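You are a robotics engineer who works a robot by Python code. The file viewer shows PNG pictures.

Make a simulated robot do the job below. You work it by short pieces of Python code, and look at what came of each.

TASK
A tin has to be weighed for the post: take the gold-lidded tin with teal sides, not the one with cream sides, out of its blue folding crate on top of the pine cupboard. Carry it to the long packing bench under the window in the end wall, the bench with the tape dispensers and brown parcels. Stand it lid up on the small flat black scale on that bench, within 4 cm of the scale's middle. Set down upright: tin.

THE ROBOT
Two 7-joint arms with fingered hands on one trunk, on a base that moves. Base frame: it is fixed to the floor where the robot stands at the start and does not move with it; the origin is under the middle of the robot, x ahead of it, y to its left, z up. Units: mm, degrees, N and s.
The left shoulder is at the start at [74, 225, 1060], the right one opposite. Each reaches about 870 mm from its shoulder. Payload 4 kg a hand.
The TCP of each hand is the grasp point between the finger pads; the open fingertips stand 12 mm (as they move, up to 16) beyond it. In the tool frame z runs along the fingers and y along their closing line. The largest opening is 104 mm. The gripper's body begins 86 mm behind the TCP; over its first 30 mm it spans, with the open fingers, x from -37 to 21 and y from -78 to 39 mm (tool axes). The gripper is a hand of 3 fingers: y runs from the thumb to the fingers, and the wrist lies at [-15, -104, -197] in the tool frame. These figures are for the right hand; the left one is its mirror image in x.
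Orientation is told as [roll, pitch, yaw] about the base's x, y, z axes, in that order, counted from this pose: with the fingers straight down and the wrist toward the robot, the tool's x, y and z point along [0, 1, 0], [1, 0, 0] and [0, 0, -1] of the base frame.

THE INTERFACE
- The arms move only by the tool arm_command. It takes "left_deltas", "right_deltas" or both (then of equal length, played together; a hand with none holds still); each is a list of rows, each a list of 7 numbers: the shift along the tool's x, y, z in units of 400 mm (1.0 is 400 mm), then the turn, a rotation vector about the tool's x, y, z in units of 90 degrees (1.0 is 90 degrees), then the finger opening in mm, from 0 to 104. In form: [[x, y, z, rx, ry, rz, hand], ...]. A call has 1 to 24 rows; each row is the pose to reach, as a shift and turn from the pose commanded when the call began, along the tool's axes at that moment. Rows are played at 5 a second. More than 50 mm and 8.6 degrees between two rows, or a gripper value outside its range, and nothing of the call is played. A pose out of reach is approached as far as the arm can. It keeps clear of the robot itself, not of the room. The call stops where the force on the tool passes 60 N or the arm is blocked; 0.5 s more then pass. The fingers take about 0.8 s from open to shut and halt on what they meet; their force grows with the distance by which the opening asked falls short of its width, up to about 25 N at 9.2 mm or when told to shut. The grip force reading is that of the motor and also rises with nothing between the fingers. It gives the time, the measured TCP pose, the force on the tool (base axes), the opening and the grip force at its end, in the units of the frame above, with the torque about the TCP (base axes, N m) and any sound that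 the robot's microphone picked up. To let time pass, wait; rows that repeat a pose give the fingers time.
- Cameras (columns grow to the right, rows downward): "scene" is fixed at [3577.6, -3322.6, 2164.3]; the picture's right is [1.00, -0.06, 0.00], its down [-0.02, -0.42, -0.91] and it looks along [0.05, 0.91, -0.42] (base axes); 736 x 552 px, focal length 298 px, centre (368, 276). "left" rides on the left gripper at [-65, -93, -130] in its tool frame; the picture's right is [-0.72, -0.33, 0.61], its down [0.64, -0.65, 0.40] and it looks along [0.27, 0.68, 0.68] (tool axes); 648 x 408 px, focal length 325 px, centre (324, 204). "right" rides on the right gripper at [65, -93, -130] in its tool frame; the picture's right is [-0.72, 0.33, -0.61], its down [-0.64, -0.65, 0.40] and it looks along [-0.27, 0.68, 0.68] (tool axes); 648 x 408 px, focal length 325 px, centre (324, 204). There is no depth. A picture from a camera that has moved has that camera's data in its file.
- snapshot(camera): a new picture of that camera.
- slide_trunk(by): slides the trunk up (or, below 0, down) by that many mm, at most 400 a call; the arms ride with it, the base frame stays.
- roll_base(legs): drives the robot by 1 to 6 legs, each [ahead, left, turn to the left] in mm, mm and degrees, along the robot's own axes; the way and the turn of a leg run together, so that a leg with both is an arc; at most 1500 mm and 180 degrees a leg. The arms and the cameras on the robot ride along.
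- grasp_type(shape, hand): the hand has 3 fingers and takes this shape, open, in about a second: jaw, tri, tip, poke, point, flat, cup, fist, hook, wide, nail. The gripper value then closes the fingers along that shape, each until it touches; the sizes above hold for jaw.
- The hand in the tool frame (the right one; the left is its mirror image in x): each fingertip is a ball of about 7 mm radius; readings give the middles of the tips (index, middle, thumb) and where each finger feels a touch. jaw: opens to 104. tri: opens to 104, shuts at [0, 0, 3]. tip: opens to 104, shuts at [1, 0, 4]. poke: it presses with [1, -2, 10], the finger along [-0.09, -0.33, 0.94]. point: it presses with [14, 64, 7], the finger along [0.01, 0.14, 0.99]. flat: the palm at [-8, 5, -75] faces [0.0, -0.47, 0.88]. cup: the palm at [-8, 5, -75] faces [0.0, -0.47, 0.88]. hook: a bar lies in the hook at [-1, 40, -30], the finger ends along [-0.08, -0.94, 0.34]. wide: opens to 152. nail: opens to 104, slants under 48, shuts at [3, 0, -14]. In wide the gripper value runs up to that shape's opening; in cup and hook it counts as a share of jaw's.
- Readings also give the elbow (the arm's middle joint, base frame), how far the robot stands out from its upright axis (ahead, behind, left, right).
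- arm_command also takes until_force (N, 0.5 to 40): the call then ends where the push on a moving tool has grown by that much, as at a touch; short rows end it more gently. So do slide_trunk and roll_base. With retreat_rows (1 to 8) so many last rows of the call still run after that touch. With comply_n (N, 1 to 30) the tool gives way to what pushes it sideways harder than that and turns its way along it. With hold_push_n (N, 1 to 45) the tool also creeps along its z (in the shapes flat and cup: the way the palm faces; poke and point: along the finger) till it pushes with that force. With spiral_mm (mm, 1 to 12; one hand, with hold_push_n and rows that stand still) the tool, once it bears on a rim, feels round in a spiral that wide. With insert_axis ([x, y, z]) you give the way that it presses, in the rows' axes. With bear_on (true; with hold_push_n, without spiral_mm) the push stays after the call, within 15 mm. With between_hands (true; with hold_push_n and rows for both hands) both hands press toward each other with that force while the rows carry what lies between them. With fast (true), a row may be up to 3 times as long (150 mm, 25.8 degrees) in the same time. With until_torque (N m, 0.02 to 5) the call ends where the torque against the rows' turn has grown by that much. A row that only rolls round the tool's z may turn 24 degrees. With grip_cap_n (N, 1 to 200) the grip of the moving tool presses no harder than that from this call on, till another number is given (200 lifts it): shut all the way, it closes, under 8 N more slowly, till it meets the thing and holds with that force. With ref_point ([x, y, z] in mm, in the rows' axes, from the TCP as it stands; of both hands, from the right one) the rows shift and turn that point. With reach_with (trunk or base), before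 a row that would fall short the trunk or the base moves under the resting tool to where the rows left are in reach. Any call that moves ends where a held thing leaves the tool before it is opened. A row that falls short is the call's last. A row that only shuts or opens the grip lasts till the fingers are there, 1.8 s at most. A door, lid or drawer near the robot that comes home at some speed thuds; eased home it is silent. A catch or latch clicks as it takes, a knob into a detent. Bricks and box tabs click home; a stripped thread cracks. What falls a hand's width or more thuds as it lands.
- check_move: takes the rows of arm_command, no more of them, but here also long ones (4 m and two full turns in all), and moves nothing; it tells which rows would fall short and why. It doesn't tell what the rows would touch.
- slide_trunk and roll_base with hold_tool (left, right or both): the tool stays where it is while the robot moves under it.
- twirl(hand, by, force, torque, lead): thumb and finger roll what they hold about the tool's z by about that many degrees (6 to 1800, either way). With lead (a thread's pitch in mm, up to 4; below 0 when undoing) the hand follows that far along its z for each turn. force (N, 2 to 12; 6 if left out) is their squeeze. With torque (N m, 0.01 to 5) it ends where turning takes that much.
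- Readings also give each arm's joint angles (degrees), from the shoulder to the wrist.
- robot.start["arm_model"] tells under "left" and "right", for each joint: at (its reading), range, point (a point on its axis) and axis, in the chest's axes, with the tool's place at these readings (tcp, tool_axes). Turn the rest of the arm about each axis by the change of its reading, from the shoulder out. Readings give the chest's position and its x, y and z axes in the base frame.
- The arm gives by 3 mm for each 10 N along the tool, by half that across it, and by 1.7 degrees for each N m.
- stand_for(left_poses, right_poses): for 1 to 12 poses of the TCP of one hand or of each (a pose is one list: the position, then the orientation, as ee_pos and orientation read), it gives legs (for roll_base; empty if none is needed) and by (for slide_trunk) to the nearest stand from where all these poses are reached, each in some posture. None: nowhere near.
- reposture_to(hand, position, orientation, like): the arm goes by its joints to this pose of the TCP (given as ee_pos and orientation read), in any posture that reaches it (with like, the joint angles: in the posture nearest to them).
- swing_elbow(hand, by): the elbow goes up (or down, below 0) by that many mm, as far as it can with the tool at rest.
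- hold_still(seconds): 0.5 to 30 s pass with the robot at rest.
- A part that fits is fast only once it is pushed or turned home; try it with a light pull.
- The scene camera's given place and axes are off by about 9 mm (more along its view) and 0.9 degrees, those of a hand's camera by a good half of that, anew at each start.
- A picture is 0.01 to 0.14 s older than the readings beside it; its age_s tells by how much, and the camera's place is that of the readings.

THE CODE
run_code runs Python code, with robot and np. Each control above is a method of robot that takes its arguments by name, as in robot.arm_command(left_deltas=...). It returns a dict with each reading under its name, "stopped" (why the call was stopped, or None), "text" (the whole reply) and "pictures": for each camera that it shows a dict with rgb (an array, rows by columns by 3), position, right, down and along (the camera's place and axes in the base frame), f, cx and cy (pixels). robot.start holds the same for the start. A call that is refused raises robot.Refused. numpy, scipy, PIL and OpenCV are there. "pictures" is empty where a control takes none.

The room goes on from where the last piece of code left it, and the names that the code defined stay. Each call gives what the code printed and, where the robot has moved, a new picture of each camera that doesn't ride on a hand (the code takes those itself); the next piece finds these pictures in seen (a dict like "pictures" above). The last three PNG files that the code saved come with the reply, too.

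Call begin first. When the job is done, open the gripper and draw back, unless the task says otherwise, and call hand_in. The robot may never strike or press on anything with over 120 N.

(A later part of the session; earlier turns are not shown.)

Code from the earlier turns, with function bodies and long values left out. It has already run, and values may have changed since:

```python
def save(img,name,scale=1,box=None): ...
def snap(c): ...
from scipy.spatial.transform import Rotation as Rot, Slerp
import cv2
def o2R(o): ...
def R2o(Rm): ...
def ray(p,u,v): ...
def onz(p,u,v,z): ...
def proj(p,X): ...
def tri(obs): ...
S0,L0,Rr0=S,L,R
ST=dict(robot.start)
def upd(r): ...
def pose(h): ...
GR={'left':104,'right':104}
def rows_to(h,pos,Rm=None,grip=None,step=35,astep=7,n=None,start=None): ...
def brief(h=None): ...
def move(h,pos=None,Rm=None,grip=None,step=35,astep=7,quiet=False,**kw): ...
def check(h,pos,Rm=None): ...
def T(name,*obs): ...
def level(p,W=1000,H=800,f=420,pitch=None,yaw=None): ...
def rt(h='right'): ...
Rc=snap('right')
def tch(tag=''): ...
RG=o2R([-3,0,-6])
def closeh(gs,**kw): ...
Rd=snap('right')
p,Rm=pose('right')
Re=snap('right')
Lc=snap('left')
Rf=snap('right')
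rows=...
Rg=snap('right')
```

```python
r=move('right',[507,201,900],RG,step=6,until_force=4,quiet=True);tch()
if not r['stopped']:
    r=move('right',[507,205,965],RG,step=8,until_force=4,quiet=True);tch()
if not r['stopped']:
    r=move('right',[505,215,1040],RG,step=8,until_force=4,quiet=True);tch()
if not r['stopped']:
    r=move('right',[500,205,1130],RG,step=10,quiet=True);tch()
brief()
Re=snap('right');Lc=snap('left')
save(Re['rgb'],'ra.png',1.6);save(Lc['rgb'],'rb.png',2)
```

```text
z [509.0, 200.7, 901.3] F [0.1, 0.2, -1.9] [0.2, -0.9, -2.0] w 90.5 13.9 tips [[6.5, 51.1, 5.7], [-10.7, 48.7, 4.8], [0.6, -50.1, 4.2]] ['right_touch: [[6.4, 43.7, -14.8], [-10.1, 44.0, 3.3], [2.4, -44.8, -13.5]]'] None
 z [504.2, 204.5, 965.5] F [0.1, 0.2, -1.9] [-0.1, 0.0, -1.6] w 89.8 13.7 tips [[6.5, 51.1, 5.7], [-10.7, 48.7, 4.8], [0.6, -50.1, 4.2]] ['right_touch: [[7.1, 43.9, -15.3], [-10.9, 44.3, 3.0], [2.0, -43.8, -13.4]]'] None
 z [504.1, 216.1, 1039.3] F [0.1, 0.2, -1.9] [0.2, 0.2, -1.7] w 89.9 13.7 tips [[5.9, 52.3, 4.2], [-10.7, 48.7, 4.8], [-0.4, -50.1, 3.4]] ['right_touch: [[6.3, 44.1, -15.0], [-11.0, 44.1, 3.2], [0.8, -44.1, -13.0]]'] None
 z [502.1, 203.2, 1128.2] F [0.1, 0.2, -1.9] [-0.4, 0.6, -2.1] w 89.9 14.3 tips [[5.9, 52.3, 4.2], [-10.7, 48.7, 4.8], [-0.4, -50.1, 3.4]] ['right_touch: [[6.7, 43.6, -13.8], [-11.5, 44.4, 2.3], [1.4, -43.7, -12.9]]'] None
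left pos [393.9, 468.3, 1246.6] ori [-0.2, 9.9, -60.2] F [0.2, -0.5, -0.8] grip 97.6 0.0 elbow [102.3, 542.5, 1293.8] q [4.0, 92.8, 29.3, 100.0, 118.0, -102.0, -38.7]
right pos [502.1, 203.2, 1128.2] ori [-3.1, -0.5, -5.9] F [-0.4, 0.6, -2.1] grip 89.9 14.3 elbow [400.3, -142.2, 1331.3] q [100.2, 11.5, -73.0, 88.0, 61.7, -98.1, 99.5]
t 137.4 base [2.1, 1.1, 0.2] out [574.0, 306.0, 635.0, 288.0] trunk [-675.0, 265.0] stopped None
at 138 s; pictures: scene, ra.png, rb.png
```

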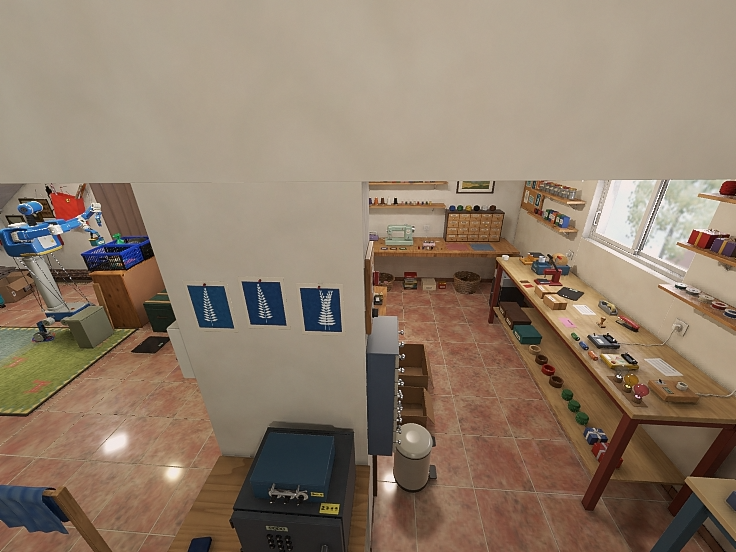

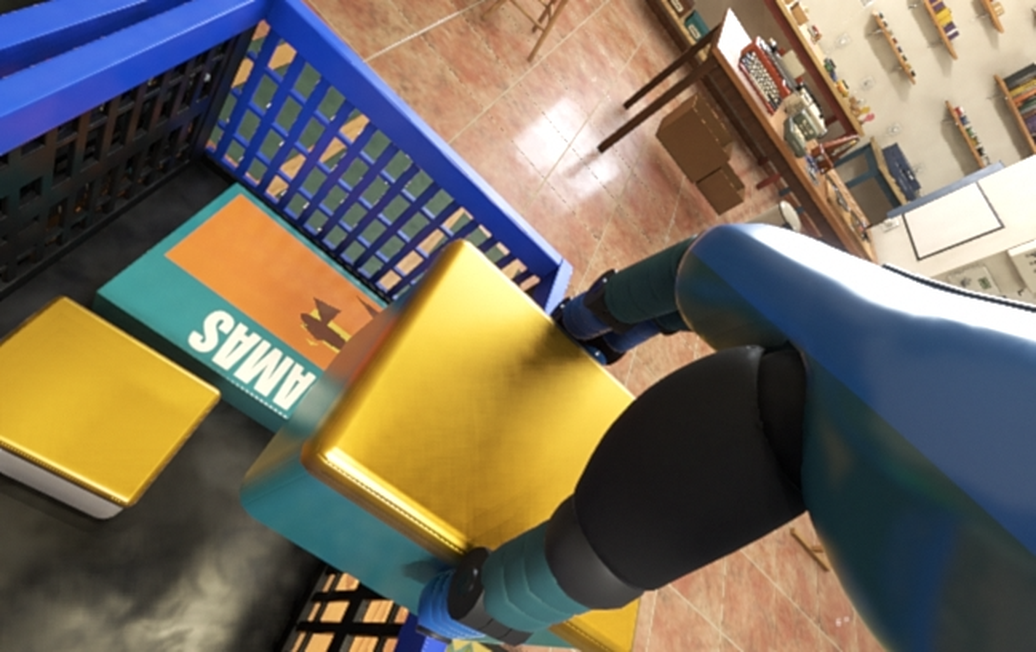

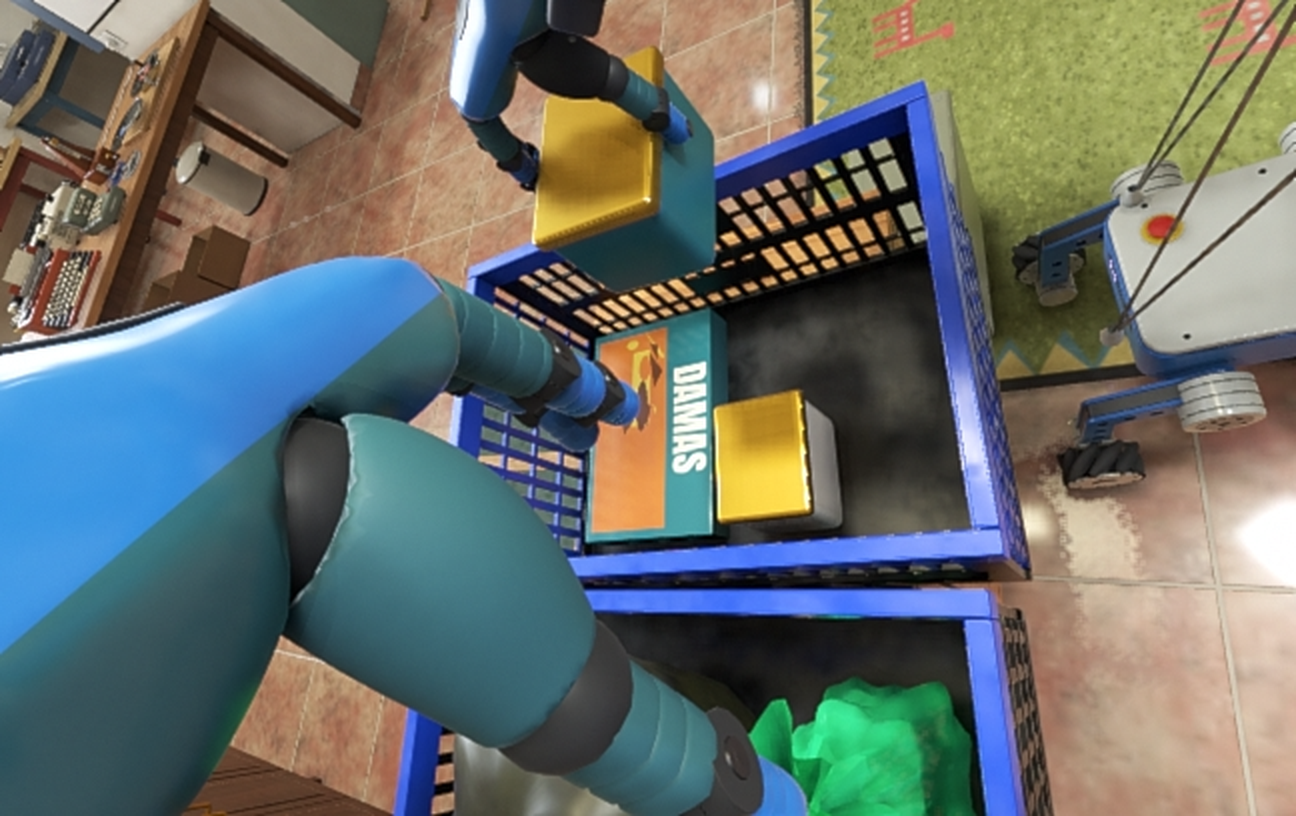

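```python
print(check('right',[450,-110,1150],o2R([-3,0,15])))
r=move('right',[450,-110,1150],o2R([-3,0,15]),step=15,astep=3);tch()
def topdown(p,x0,x1,y0,y1,res=5,z=0):
    xs=np.arange(x1,x0,-res);ys=np.arange(y1,y0,-res)
    Y,X=np.meshgrid(ys,xs)
    d=np.stack([X,Y,np.full_like(X,z)],-1)-p['position']
    zz=d@p['along'];ok=zz>1;zz=np.where(ok,zz,1)
    mx=(p['cx']+p['f']*(d@p['right'])/zz).astype(np.float32);my=(p['cy']+p['f']*(d@p['down'])/zz).astype(np.float32)
    mx[~ok]=-10
    return cv2.remap(np.ascontiguousarray(p['rgb']).astype(np.uint8),mx,my,cv2.INTER_LINEAR,borderValue=(0,0,0))
def grid(img,x0,x1,y0,y1,res,step=500):
    img=img.copy()
    for x in range(int(np.ceil(x0/step))*step,int(x1)+1,step):
        r=int((x1-x)/res);cv2.line(img,(0,r),(img.shape[1],r),(0,255,255),1);cv2.putText(img,'x%d'%x,(2,r-3),0,0.4,(255,255,0),1)
    for y in range(int(np.ceil(y0/step))*step,int(y1)+1,step):
        c=int((y1-y)/res);cv2.line(img,(c,0),(c,img.shape[0]),(0,255,255),1);cv2.putText(img,'y%d'%y,(c+2,12),0,0.4,(255,255,0),1)
    return img
S=snap('scene')
b=(-1000,6000,-3500,1200)
save(grid(topdown(S,*b,res=6),*b,6),'map.png')
print(check('left',[430,200,1400],o2R([0,15,-100])))
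```

```text
every row is in reach
right fingertips at the last pose, as now bent (base frame): [[495.0, -92.0, 1145.0], [497.0, -108.0, 1146.0], [398.0, -124.0, 1147.0]]
right pos [446.2, -108.6, 1151.3] ori [-3.1, 0.2, 14.5] F [0.1, 0.2, -2.1] grip 88.8 13.9 elbow [273.1, -479.3, 1338.0] q [80.7, 77.6, -61.1, 141.1, 70.5, -77.7, 70.8]
t 144.7 base [2.1, 1.1, 0.2] out [522.0, 305.0, 632.0, 518.0] trunk [-675.0, 265.0] stopped None
 z [446.2, -108.6, 1151.3] F [0.1, 0.2, -1.9] [0.1, 0.2, -2.1] w 88.8 13.9 tips [[6.1, 50.4, 3.8], [-10.7, 48.7, 4.8], [0.0, -49.4, 3.8]] ['right_touch: [[6.4, 44.1, -14.7], [-11.1, 43.6, 3.2], [1.1, -44.4, -12.2]]'] None
every row is in reach
left fingertips at the last pose, as now bent (base frame): [[415.0, 150.0, 1382.0], [431.0, 143.0, 1381.0], [440.0, 257.0, 1414.0]]
at 147 s; pictures: scene, map.png
```

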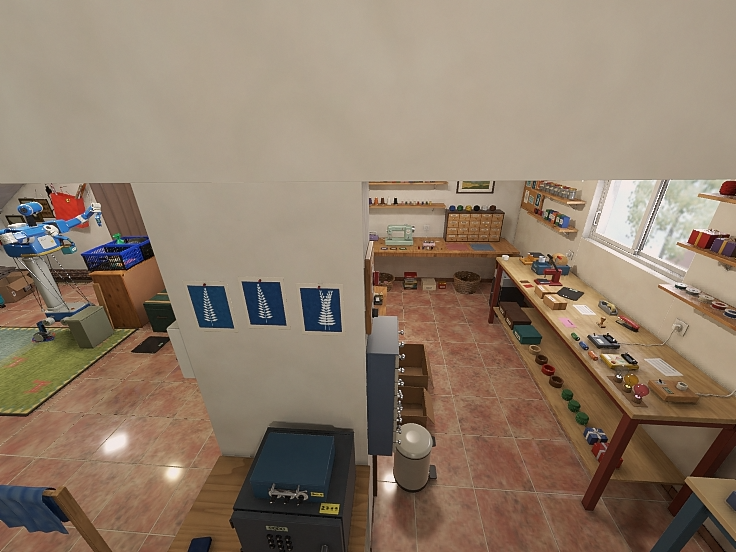

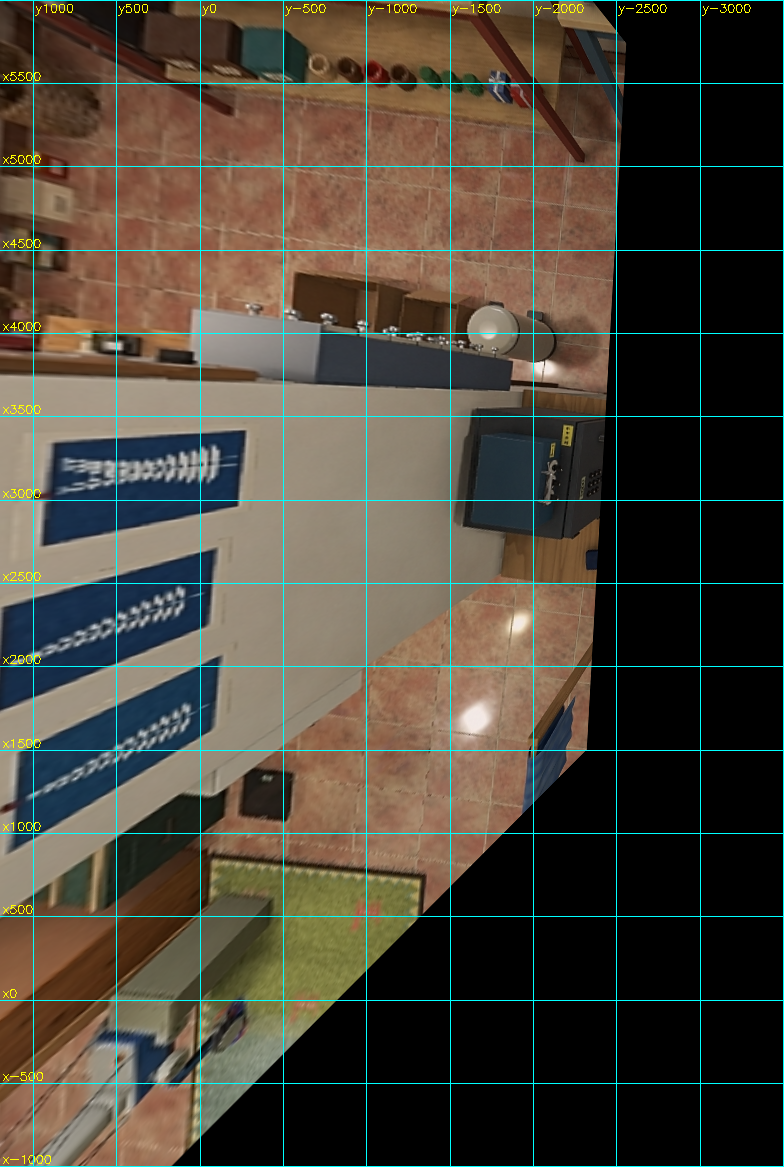

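```python
r=move('left',[430,260,1380],o2R([0,15,-100]))
P1=snap('left')
save(P1['rgb'],'l1.png',2)
b=(-1500,2500,-3000,1000)
save(grid(topdown(P1,*b,res=4),*b,4),'map.png')
```

```text
left pos [430.0, 258.2, 1380.5] ori [-0.1, 15.1, -99.7] F [-0.2, 0.3, -0.3] grip 97.6 0.1 elbow [173.3, 403.5, 1504.9] q [-28.5, 143.2, 55.4, 83.0, 156.7, -96.7, -66.7]
t 151.8 base [2.1, 1.0, 0.2] out [521.0, 305.0, 515.0, 519.0] trunk [-675.0, 265.0] stopped None
at 152 s; pictures: scene, l1.png, map.png
```

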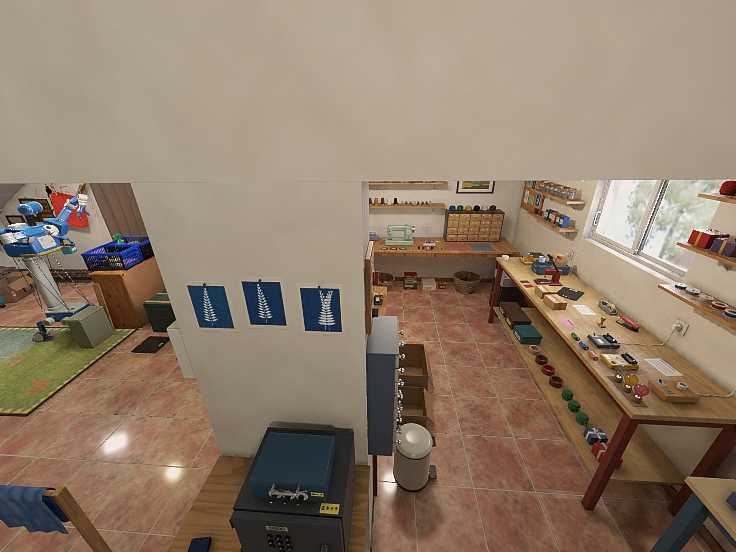

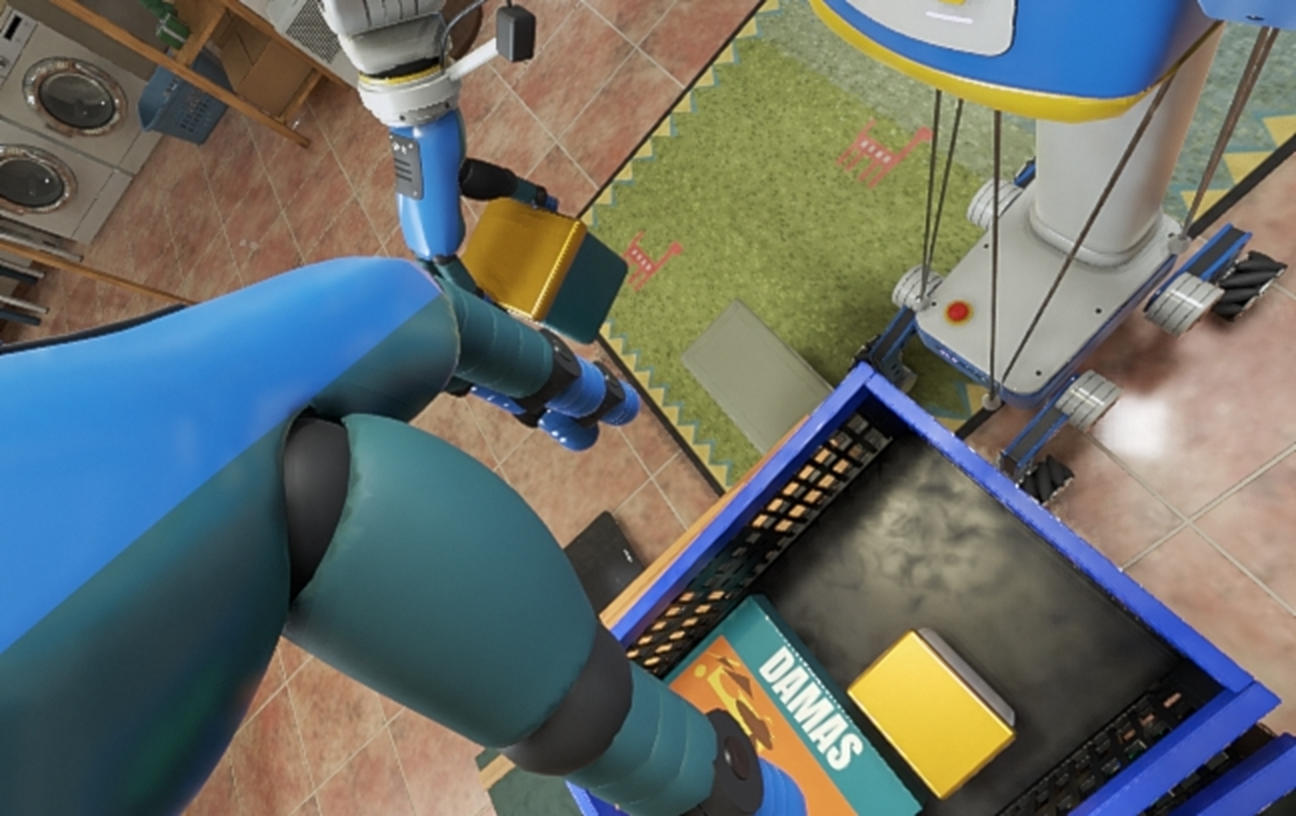

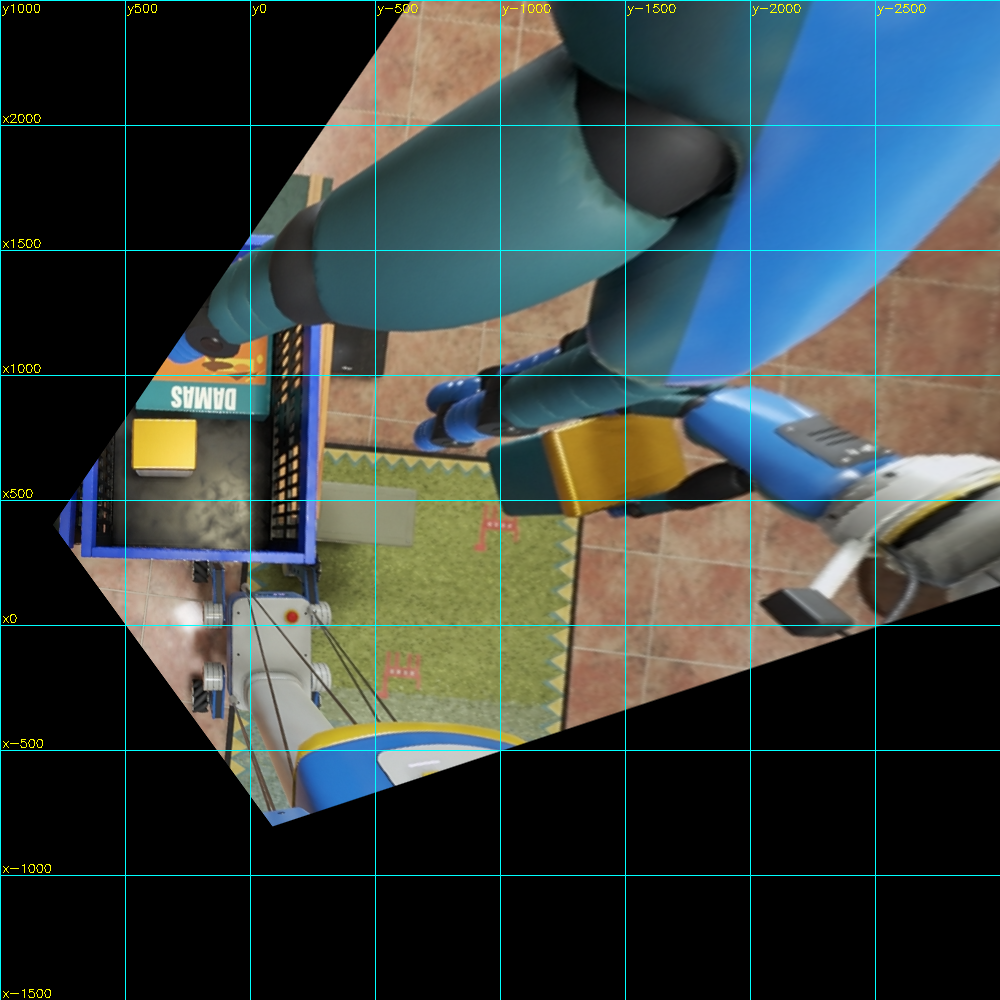

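```python
def roll(legs,**kw):
    r=upd(robot.roll_base(legs=legs,**kw)); print('base',ST['robot x, y, heading'],'out',ST['stands out'],'stopped',r['stopped'],[l for l in r['text'].split('\n') if 'touch' in l or 'sound' in l or 'hear' in l or 'bump' in l],ST['right_grip_force'],ST['right_force'],'t',ST['time']); return r
roll([[-110,0,0]])
roll([[0,-500,0]])
P1=snap('left')
save(P1['rgb'],'l1.png',1.6)
```

```text
base [-108.5, -0.2, -0.1] out [523.0, 321.0, 515.0, 518.0] stopped None ['right_touch: [[6.8, 44.3, -13.8], [-11.3, 43.3, 3.2], [0.5, -43.1, -12.1]]'] 13.7 [0.7, -0.6, -1.8] t 155.9
base [-110.0, -491.7, 0.3] out [520.0, 324.0, 499.0, 526.0] stopped None ['right_touch: [[7.0, 45.3, -13.1], [-11.4, 44.0, 3.3], [0.8, -44.0, -12.6]]'] 13.8 [-0.8, 0.2, -2.2] t 159.6
at 160 s; pictures: scene, l1.png
```

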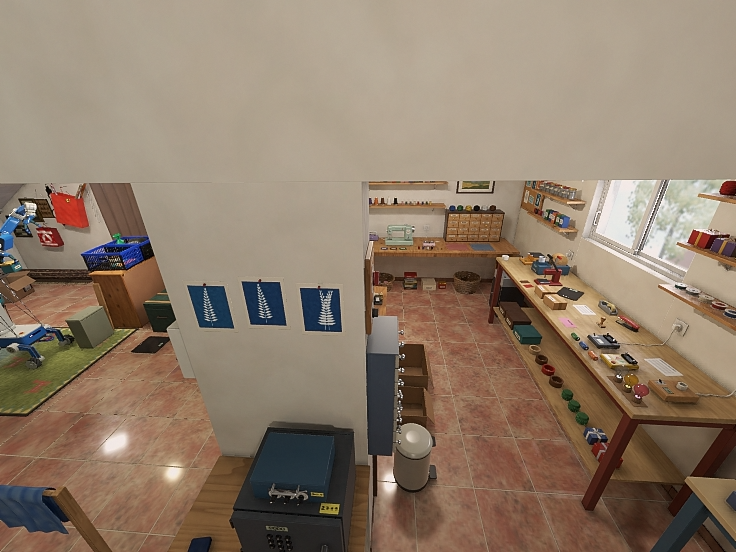

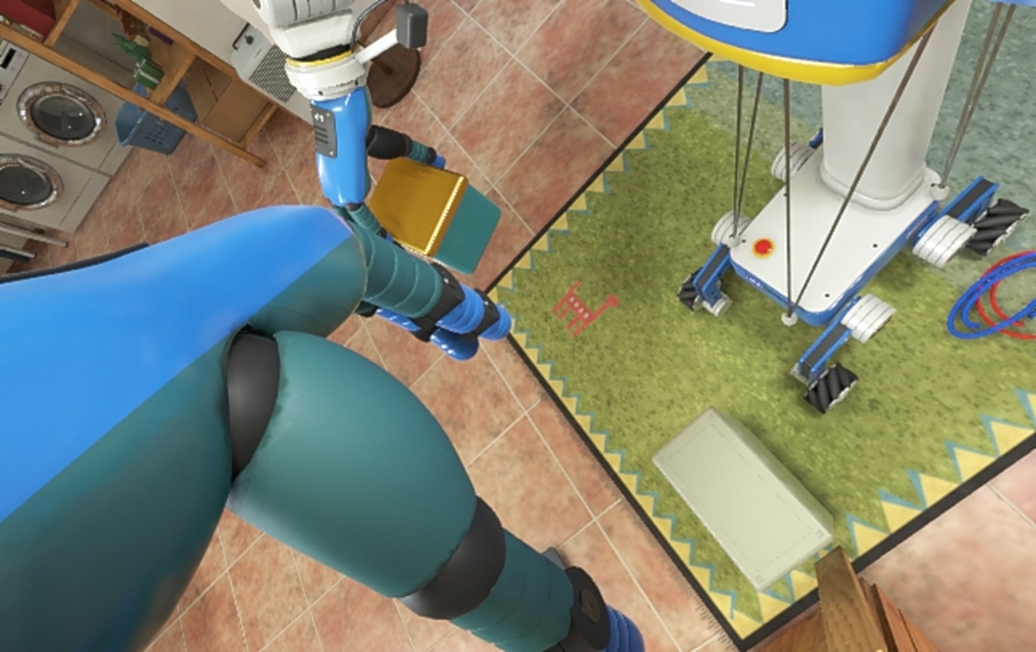

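```python
S=snap('scene')
save(np.hstack([S0['rgb'][290:390,0:130],S['rgb'][290:390,0:130]]),'s1.png',6)
print(onz(P1,1000/1.6,295/1.6,0),onz(S0,43,338,0))
```

```text
[-266.8 -183.5    0. ] [-124.  -206.1    0. ]
at 162 s; pictures: s1.png
```

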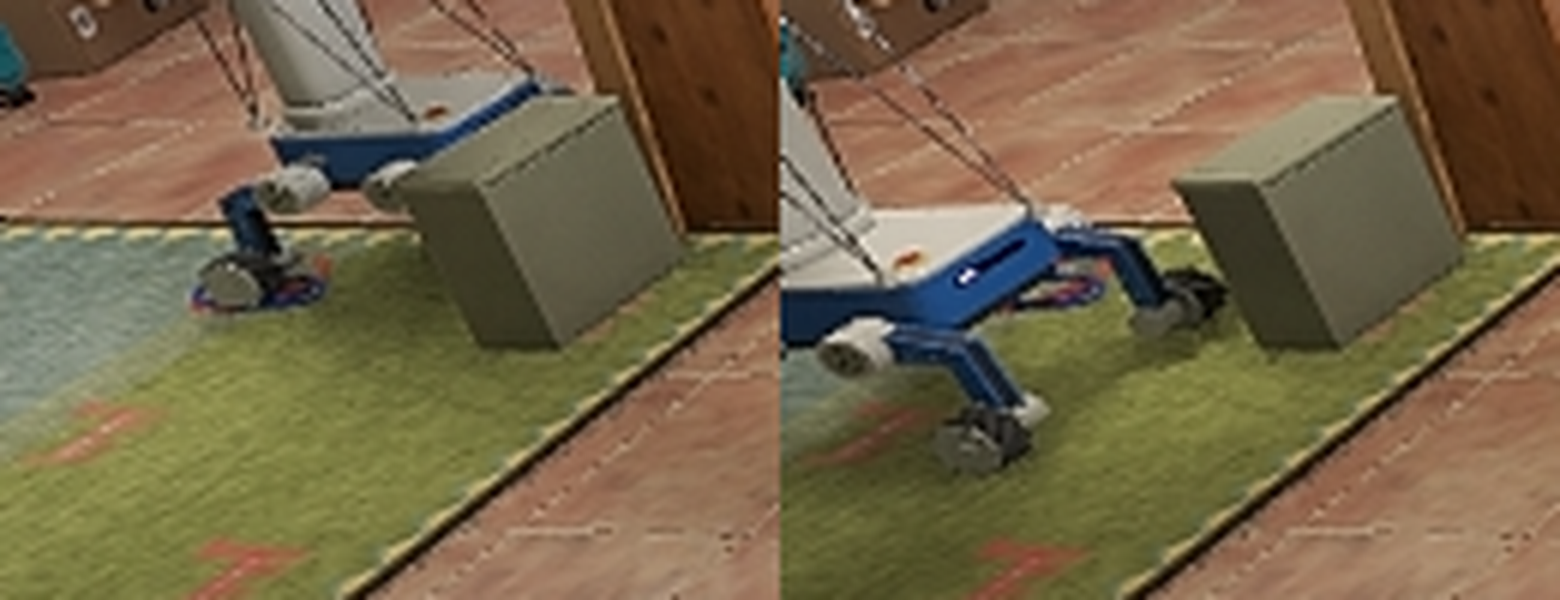

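```python
roll([[0,-480,0]])
def bp():
    x,y,h=ST['robot x, y, heading'];return np.array([x,y,0.]),h
def W(v):
    o,h=bp();return o+Rot.from_euler('z',h,degrees=True).apply(v)
def WR(o3):
    o,h=bp();return Rot.from_euler('z',h,degrees=True).as_matrix()@o2R(o3)
def Bv(X):
    o,h=bp();return Rot.from_euler('z',-h,degrees=True).apply(np.asarray(X,float)-o)
r=move('left',W([470,240,1380]),WR([0,-10,-55]))
P2=snap('left');V3=level(P2,1100,900,480);save(V3['rgb'],'v1.png')
r=move('left',W([470,240,1380]),WR([0,-10,10]))
P3=snap('left');V4=level(P3,1100,900,480);save(V4['rgb'],'v2.png')
```

```text
base [-104.6, -978.4, 0.6] out [521.0, 324.0, 494.0, 530.0] stopped None ['right_touch: [[6.9, 44.1, -14.1], [-11.1, 43.9, 3.6], [1.0, -44.1, -12.0]]'] 13.5 [0.7, -0.8, -1.6] t 167.3
!! move left err 10.3 0.4 None
left pos [361.6, -723.3, 1378.8] ori [-0.1, -10.2, -54.7] F [-0.3, 0.1, 0.1] grip 97.6 0.0 elbow [12.2, -485.0, 1435.7] q [-27.6, 121.9, 56.3, 97.2, 146.7, -65.8, -28.9]
t 170.3 base [-104.6, -978.4, 0.6] out [527.0, 324.0, 567.0, 523.0] trunk [-675.0, 265.0] stopped None
left pos [362.6, -732.8, 1379.2] ori [0.2, -9.9, 10.9] F [0.4, 0.1, 0.4] grip 97.6 0.0 elbow [1.9, -520.8, 1479.7] q [-11.5, 130.3, 51.7, 115.5, 100.9, -74.6, 62.4]
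t 174.3 base [-104.6, -978.4, 0.6] out [543.0, 324.0, 535.0, 524.0] trunk [-675.0, 265.0] stopped None
at 174 s; pictures: scene, v1.png, v2.png
```

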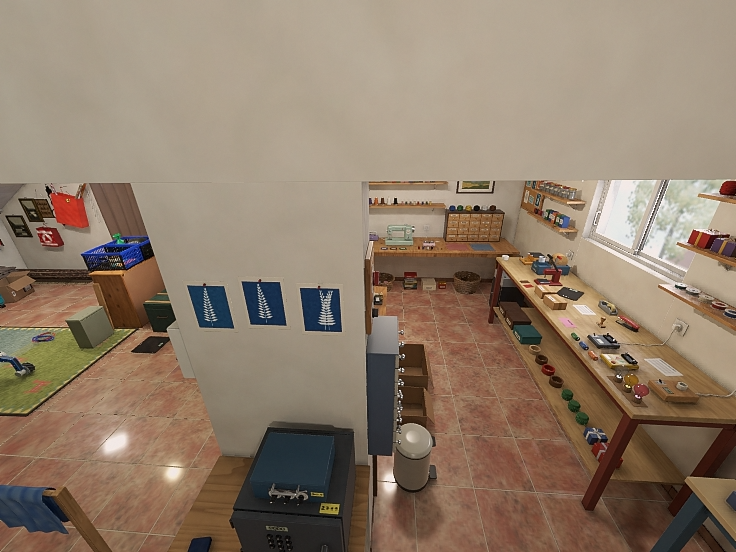

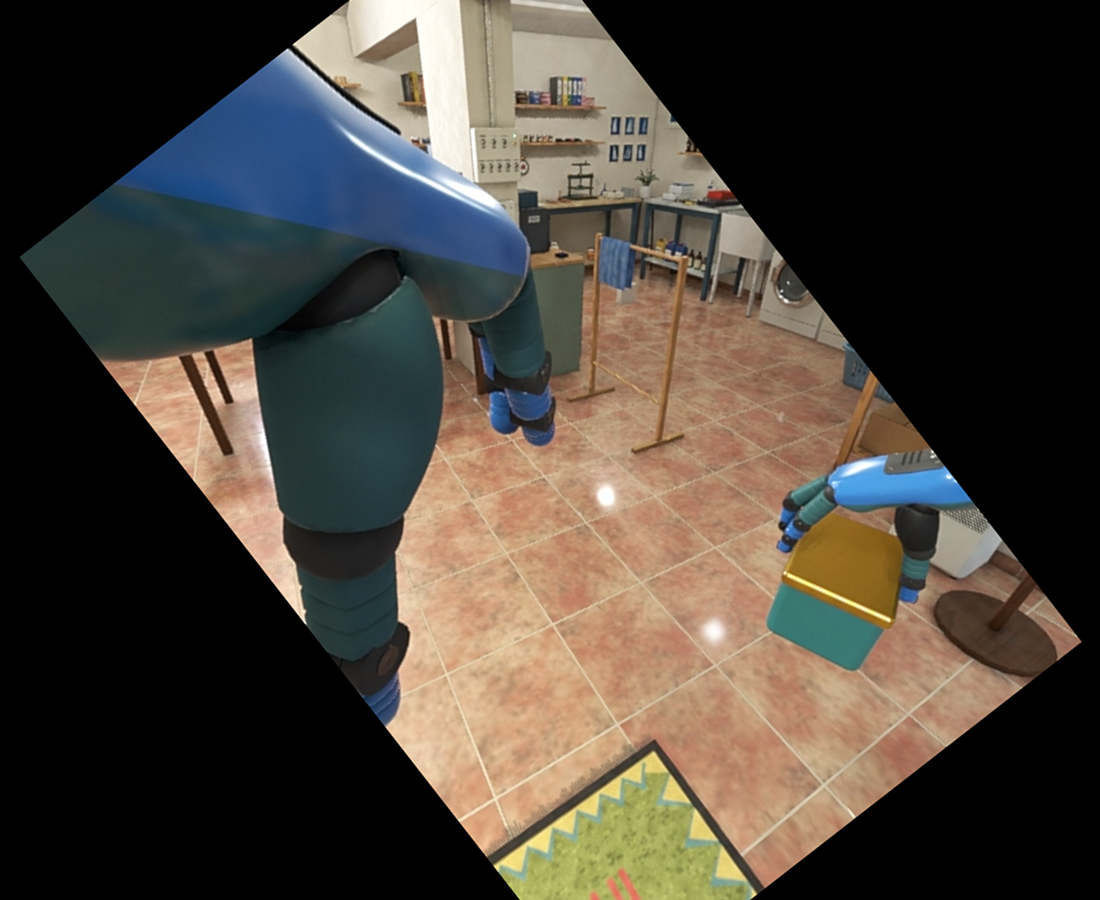

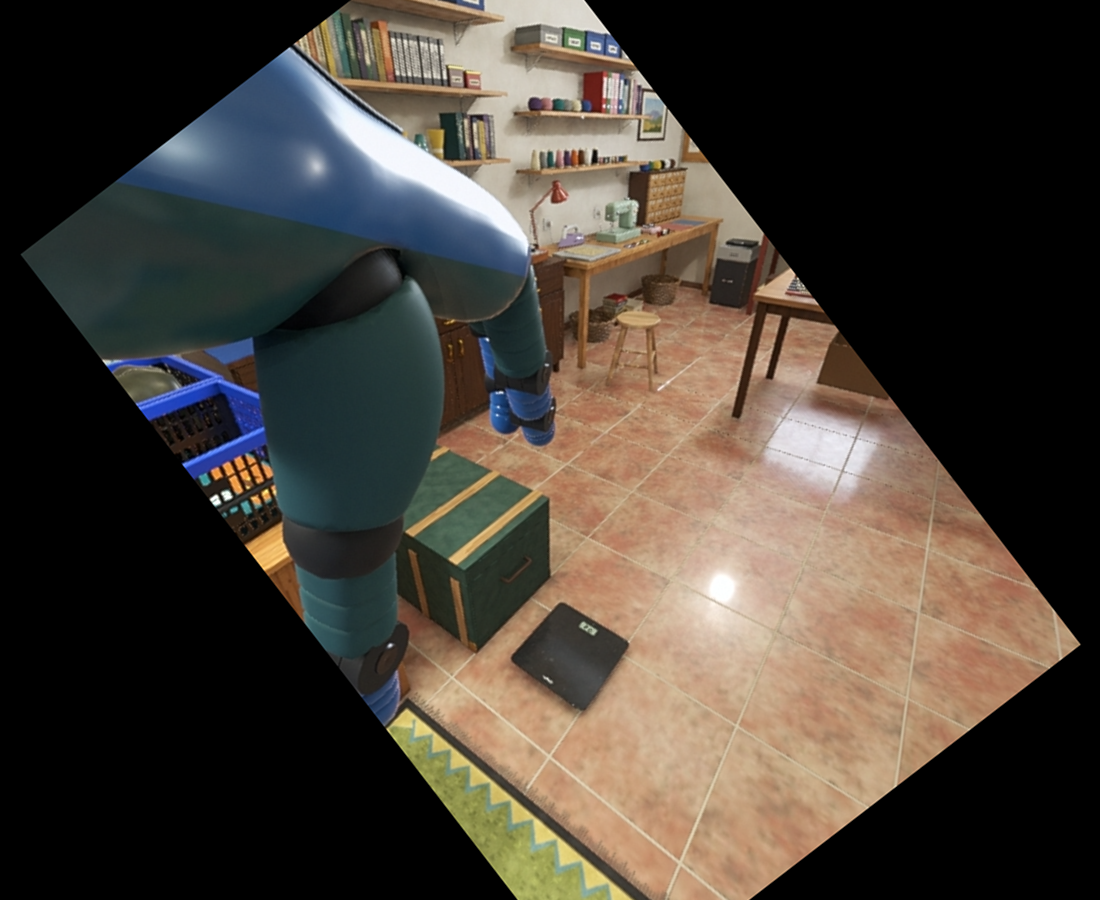

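```python
for n,uv in dict(rack1=(568,401),rack2=(613,391),rack3=(633,451),rack4=(682,436),cab=(579,371),basket=(845,385),shelf=(835,470),wash=(760,321),wash2=(843,349),sink=(710,303),white=(626,303),bl=(640,283),bl2=(703,300),stand=(935,610),heater=(955,577)).items():
    print('V3',n,onz(V3,*uv,0))
for n,uv in dict(stool1=(606,386),stool2=(651,391),stool3=(657,373),tleg1=(736,417),tleg2=(770,378),scale=(584,710),scale2=(629,645),trunk=(550,574),trunk2=(474,651),sewleg=(581,367)).items():
    print('V4',n,onz(V4,*uv,0))
roll([[1000,0,0],[900,0,0]])
P3=snap('left');V5=level(P3,1100,900,480);save(V5['rgb'],'v2.png')
```

```text
V3 rack1 [ 2508.3 -2457.5     0. ]
V3 rack2 [ 2443.7 -2805.4     0. ]
V3 rack3 [ 1806.4 -2380.      0. ]
V3 rack4 [ 1753.5 -2730.6     0. ]
V3 cab [ 2850.4 -2827.4     0. ]
V3 basket [ 1540.9 -4218.      0. ]
V3 shelf [ 1039.7 -3123.7     0. ]
V3 wash [ 2747.  -4983.9     0. ]
V3 wash2 [ 1904.7 -4903.2     0. ]
V3 sink [ 3417.2 -5079.3     0. ]
V3 white [ 3944.3 -4351.2     0. ]
V3 bl [ 4458.1 -5070.5     0. ]
V3 bl2 [ 3534.7 -5109.1     0. ]
V3 stand [  349.6 -2532.9     0. ]
V3 heater [  369.5 -2781.      0. ]
V4 stool1 [3140.5  365.3    0. ]
V4 stool2 [3222.7   61.6    0. ]
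V4 stool3 [3531.5  125.5    0. ]
V4 tleg1 [3138.1 -529.1    0. ]
V4 tleg2 [3856.1 -621.1    0. ]
V4 scale [1009.9 -514.3    0. ]
V4 scale2 [1291.  -550.4    0. ]
V4 trunk [1435.6 -150.4    0. ]
V4 trunk2 [1004.3  -94.4    0. ]
V4 sewleg [3349.5  667.5    0. ]
base [1771.7, -972.8, 0.0] out [542.0, 340.0, 534.0, 523.0] stopped None ['right_touch: [[6.8, 44.3, -14.4], [-10.3, 44.2, 3.2], [1.1, -43.3, -11.8]]'] 13.8 [-0.5, 0.2, -1.7] t 186.6
at 187 s; pictures: scene, v2.png
```

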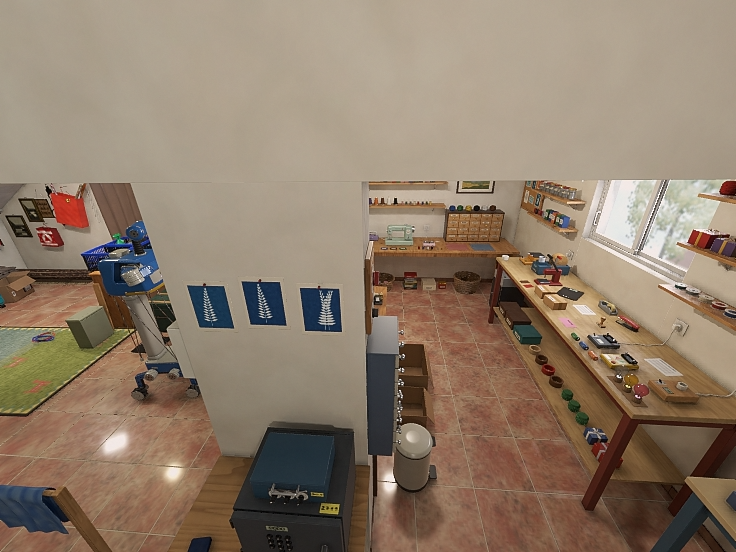

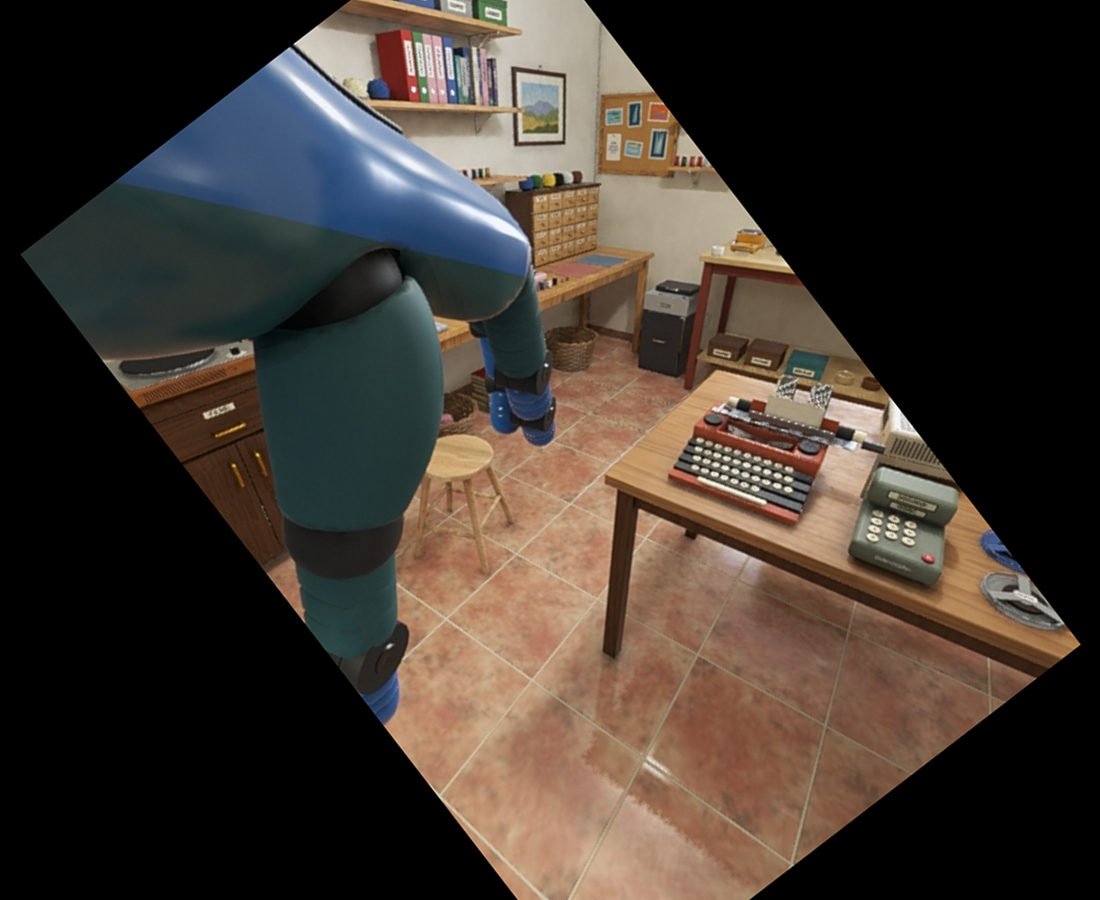

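```python
for n,uv in dict(stool1=(417,557),stool2=(487,572),stool3=(511,524),tlegL=(603,651),tlegF=(614,658),tlegR=(621,650),tleg2=(690,540),benchleg=(688,390)).items():
    print('V5',n,onz(V5,*uv,0))
print(tri([(V5,606,476),(V4,754,293)]),tri([(V5,717,370),(V4,790,268)]))
roll([[-300,0,0],[0,0,-90]])
r=move('left',W([470,240,1380]),WR([0,-15,-15]))
P3=snap('left');V6=level(P3,1100,900,480);save(V6['rgb'],'v2.png')
```

```text
V5 stool1 [3132.2  370.7    0. ]
V5 stool2 [3207.2   64.4    0. ]
V5 stool3 [3497.1  135.8    0. ]
V5 tlegL [3107.6 -493.2    0. ]
V5 tlegF [3101.4 -536.7    0. ]
V5 tlegR [3141.3 -546.1    0. ]
V5 tleg2 [3791.3 -608.1    0. ]
V5 benchleg [5254.5 -193.1    0. ]
(array([3041.6, -478.7,  786.1]), [array([0.1, 0.1]), array([-0., -0.])]) (array([3891.9, -559.4,  756.3]), [array([-0.1, -0. ]), array([0., 0.])])
base [1474.4, -971.5, -90.8] out [542.0, 345.0, 535.0, 523.0] stopped None ['right_touch: [[5.7, 44.4, -14.7], [-11.7, 44.2, 2.6], [0.9, -43.1, -12.2]]'] 14.2 [0.2, -0.6, -2.2] t 194.9
left pos [1707.8, -1444.0, 1380.6] ori [-0.1, -15.0, -105.7] F [-0.9, 0.1, -0.1] grip 97.6 0.2 elbow [1970.6, -1081.9, 1427.6] q [-12.1, 117.9, 53.5, 116.3, 107.2, -63.3, 34.0]
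t 196.2 base [1474.4, -971.5, -90.7] out [539.0, 345.0, 578.0, 522.0] trunk [-675.0, 265.0] stopped None
at 196 s; pictures: scene, v2.png
```

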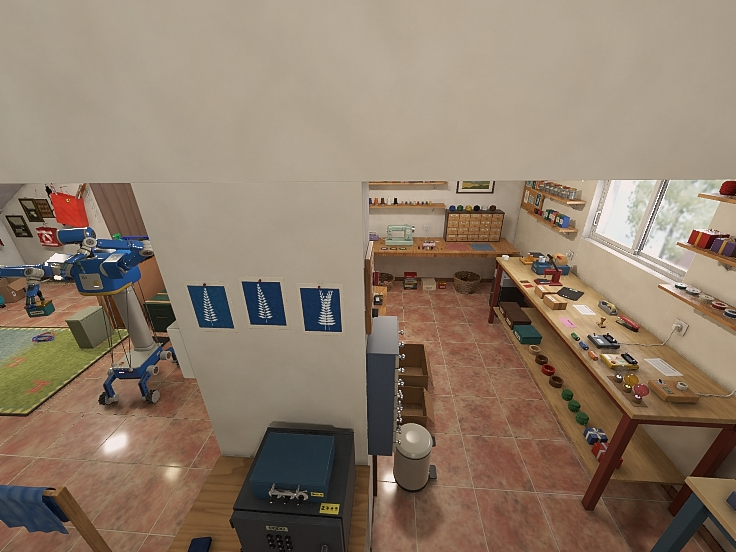

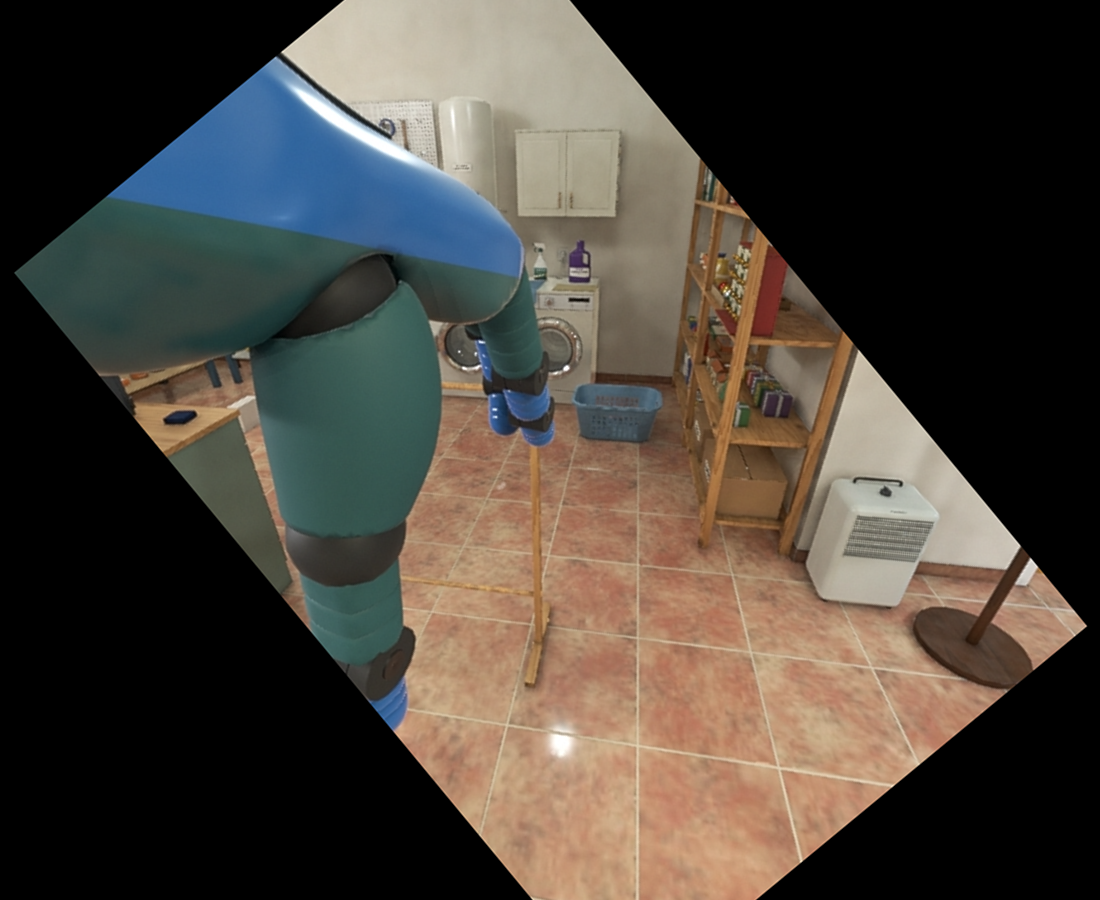

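```python
for n,uv in dict(rackN=(526,686),rackN2=(535,686),rackF=(551,609),shelf=(701,546),shelfb=(784,555),shelf2=(684,447),shelf3=(672,385),basket1=(582,437),basket2=(647,442),heater=(815,597),heater2=(897,607),stand=(912,625),cab=(290,585),wash=(572,404)).items():
    print('V6',n,onz(V6,*uv,0))
print(tri([(V6,535,445),(V3,683,259)]))
print(ST['chest position'],ST['chest axes'])
```

```text
V6 rackN [ 1795.3 -2351.8     0. ]
V6 rackN2 [ 1764.8 -2352.8     0. ]
V6 rackF [ 1721.2 -2693.9     0. ]
V6 shelf [ 1025.6 -3103.8     0. ]
V6 shelfb [  659.  -3052.6     0. ]
V6 shelf2 [  896.7 -4096.5     0. ]
V6 shelf3 [  761.4 -5226.7     0. ]
V6 basket1 [ 1558.5 -4218.1    -0. ]
V6 basket2 [ 1127.9 -4159.2     0. ]
V6 heater [  633.1 -2794.6     0. ]
V6 heater2 [  326.9 -2750.8     0. ]
V6 stand [  323.6 -2660.      0. ]
V6 cab [ 2835.7 -2789.7     0. ]
V6 wash [ 1622.4 -4784.3     0. ]
(array([ 1729.1, -2415.3,   975.4]), [array([  9.8, -28.6]), array([-11.6,  15.1])])
[1473.3, -978.2, 1259.8] [[-0.0127, -0.9999, -0.002], [0.9999, -0.0127, -0.0009], [0.0008, -0.002, 1.0]]
at 196 s; pictures: none, as the robot has not moved
```

```python
r=move('left',W([450,330,1400]),WR([0,0,-30]))
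r=move('right',W([480,80,1130]),WR([-3,0,10]),step=15,astep=3);tch()
def goto(x,y,h=None,**kw):
    o,h0=bp()
    d=Bv([x,y,0])
    legs=[]
    n=int(np.ceil(np.hypot(d[0],d[1])/1400))
    if np.hypot(d[0],d[1])>3: legs+=[[float(d[0]/n),float(d[1]/n),0]]*n
    if h is not None and abs(h-h0)>0.3: legs.append([0,0,float((h-h0+180)%360-180)])
    return roll(legs,**kw)
goto(1000,-2050,-62)
P3=snap('left');V7=level(P3,1100,900,480);save(V7['rgb'],'v2.png')
P4=snap('right');V8=level(P4,1100,900,480);save(V8['rgb'],'v1.png')
```

```text
left pos [1797.7, -1426.6, 1403.9] ori [0.1, -0.3, -120.7] F [-0.1, -0.4, -0.4] grip 97.6 0.0 elbow [1965.5, -1086.7, 1432.7] q [-14.4, 119.3, 51.8, 93.6, 128.2, -81.7, -3.3]
t 200.3 base [1474.4, -971.5, -90.7] out [522.0, 345.0, 571.0, 523.0] trunk [-675.0, 265.0] stopped None
right pos [1550.7, -1453.0, 1132.1] ori [-2.9, -0.1, -80.7] F [1.2, 0.0, -2.2] grip 91.5 13.6 elbow [1204.0, -1377.9, 1325.1] q [93.4, 32.0, -70.5, 114.7, 61.0, -93.4, 89.5]
t 204.3 base [1474.4, -971.5, -90.7] out [550.0, 345.0, 573.0, 317.0] trunk [-675.0, 265.0] stopped None
 z [1550.7, -1453.0, 1132.1] F [0.1, 0.2, -1.9] [1.2, 0.0, -2.2] w 91.5 13.6 tips [[5.7, 50.5, 4.0], [-10.7, 48.7, 4.8], [0.9, -50.9, 4.3]] ['right_touch: [[6.8, 44.0, -12.5], [-10.7, 43.6, 3.2], [2.3, -44.2, -11.6]]'] None
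base [1017.9, -2060.1, -60.3] out [550.0, 336.0, 574.0, 316.0] stopped None ['right_touch: [[6.1, 43.9, -12.6], [-11.8, 44.3, 3.2], [0.3, -43.9, -12.0]]'] 13.7 [-0.5, 1.0, -1.8] t 211.6
at 212 s; pictures: scene, v2.png, v1.png
```

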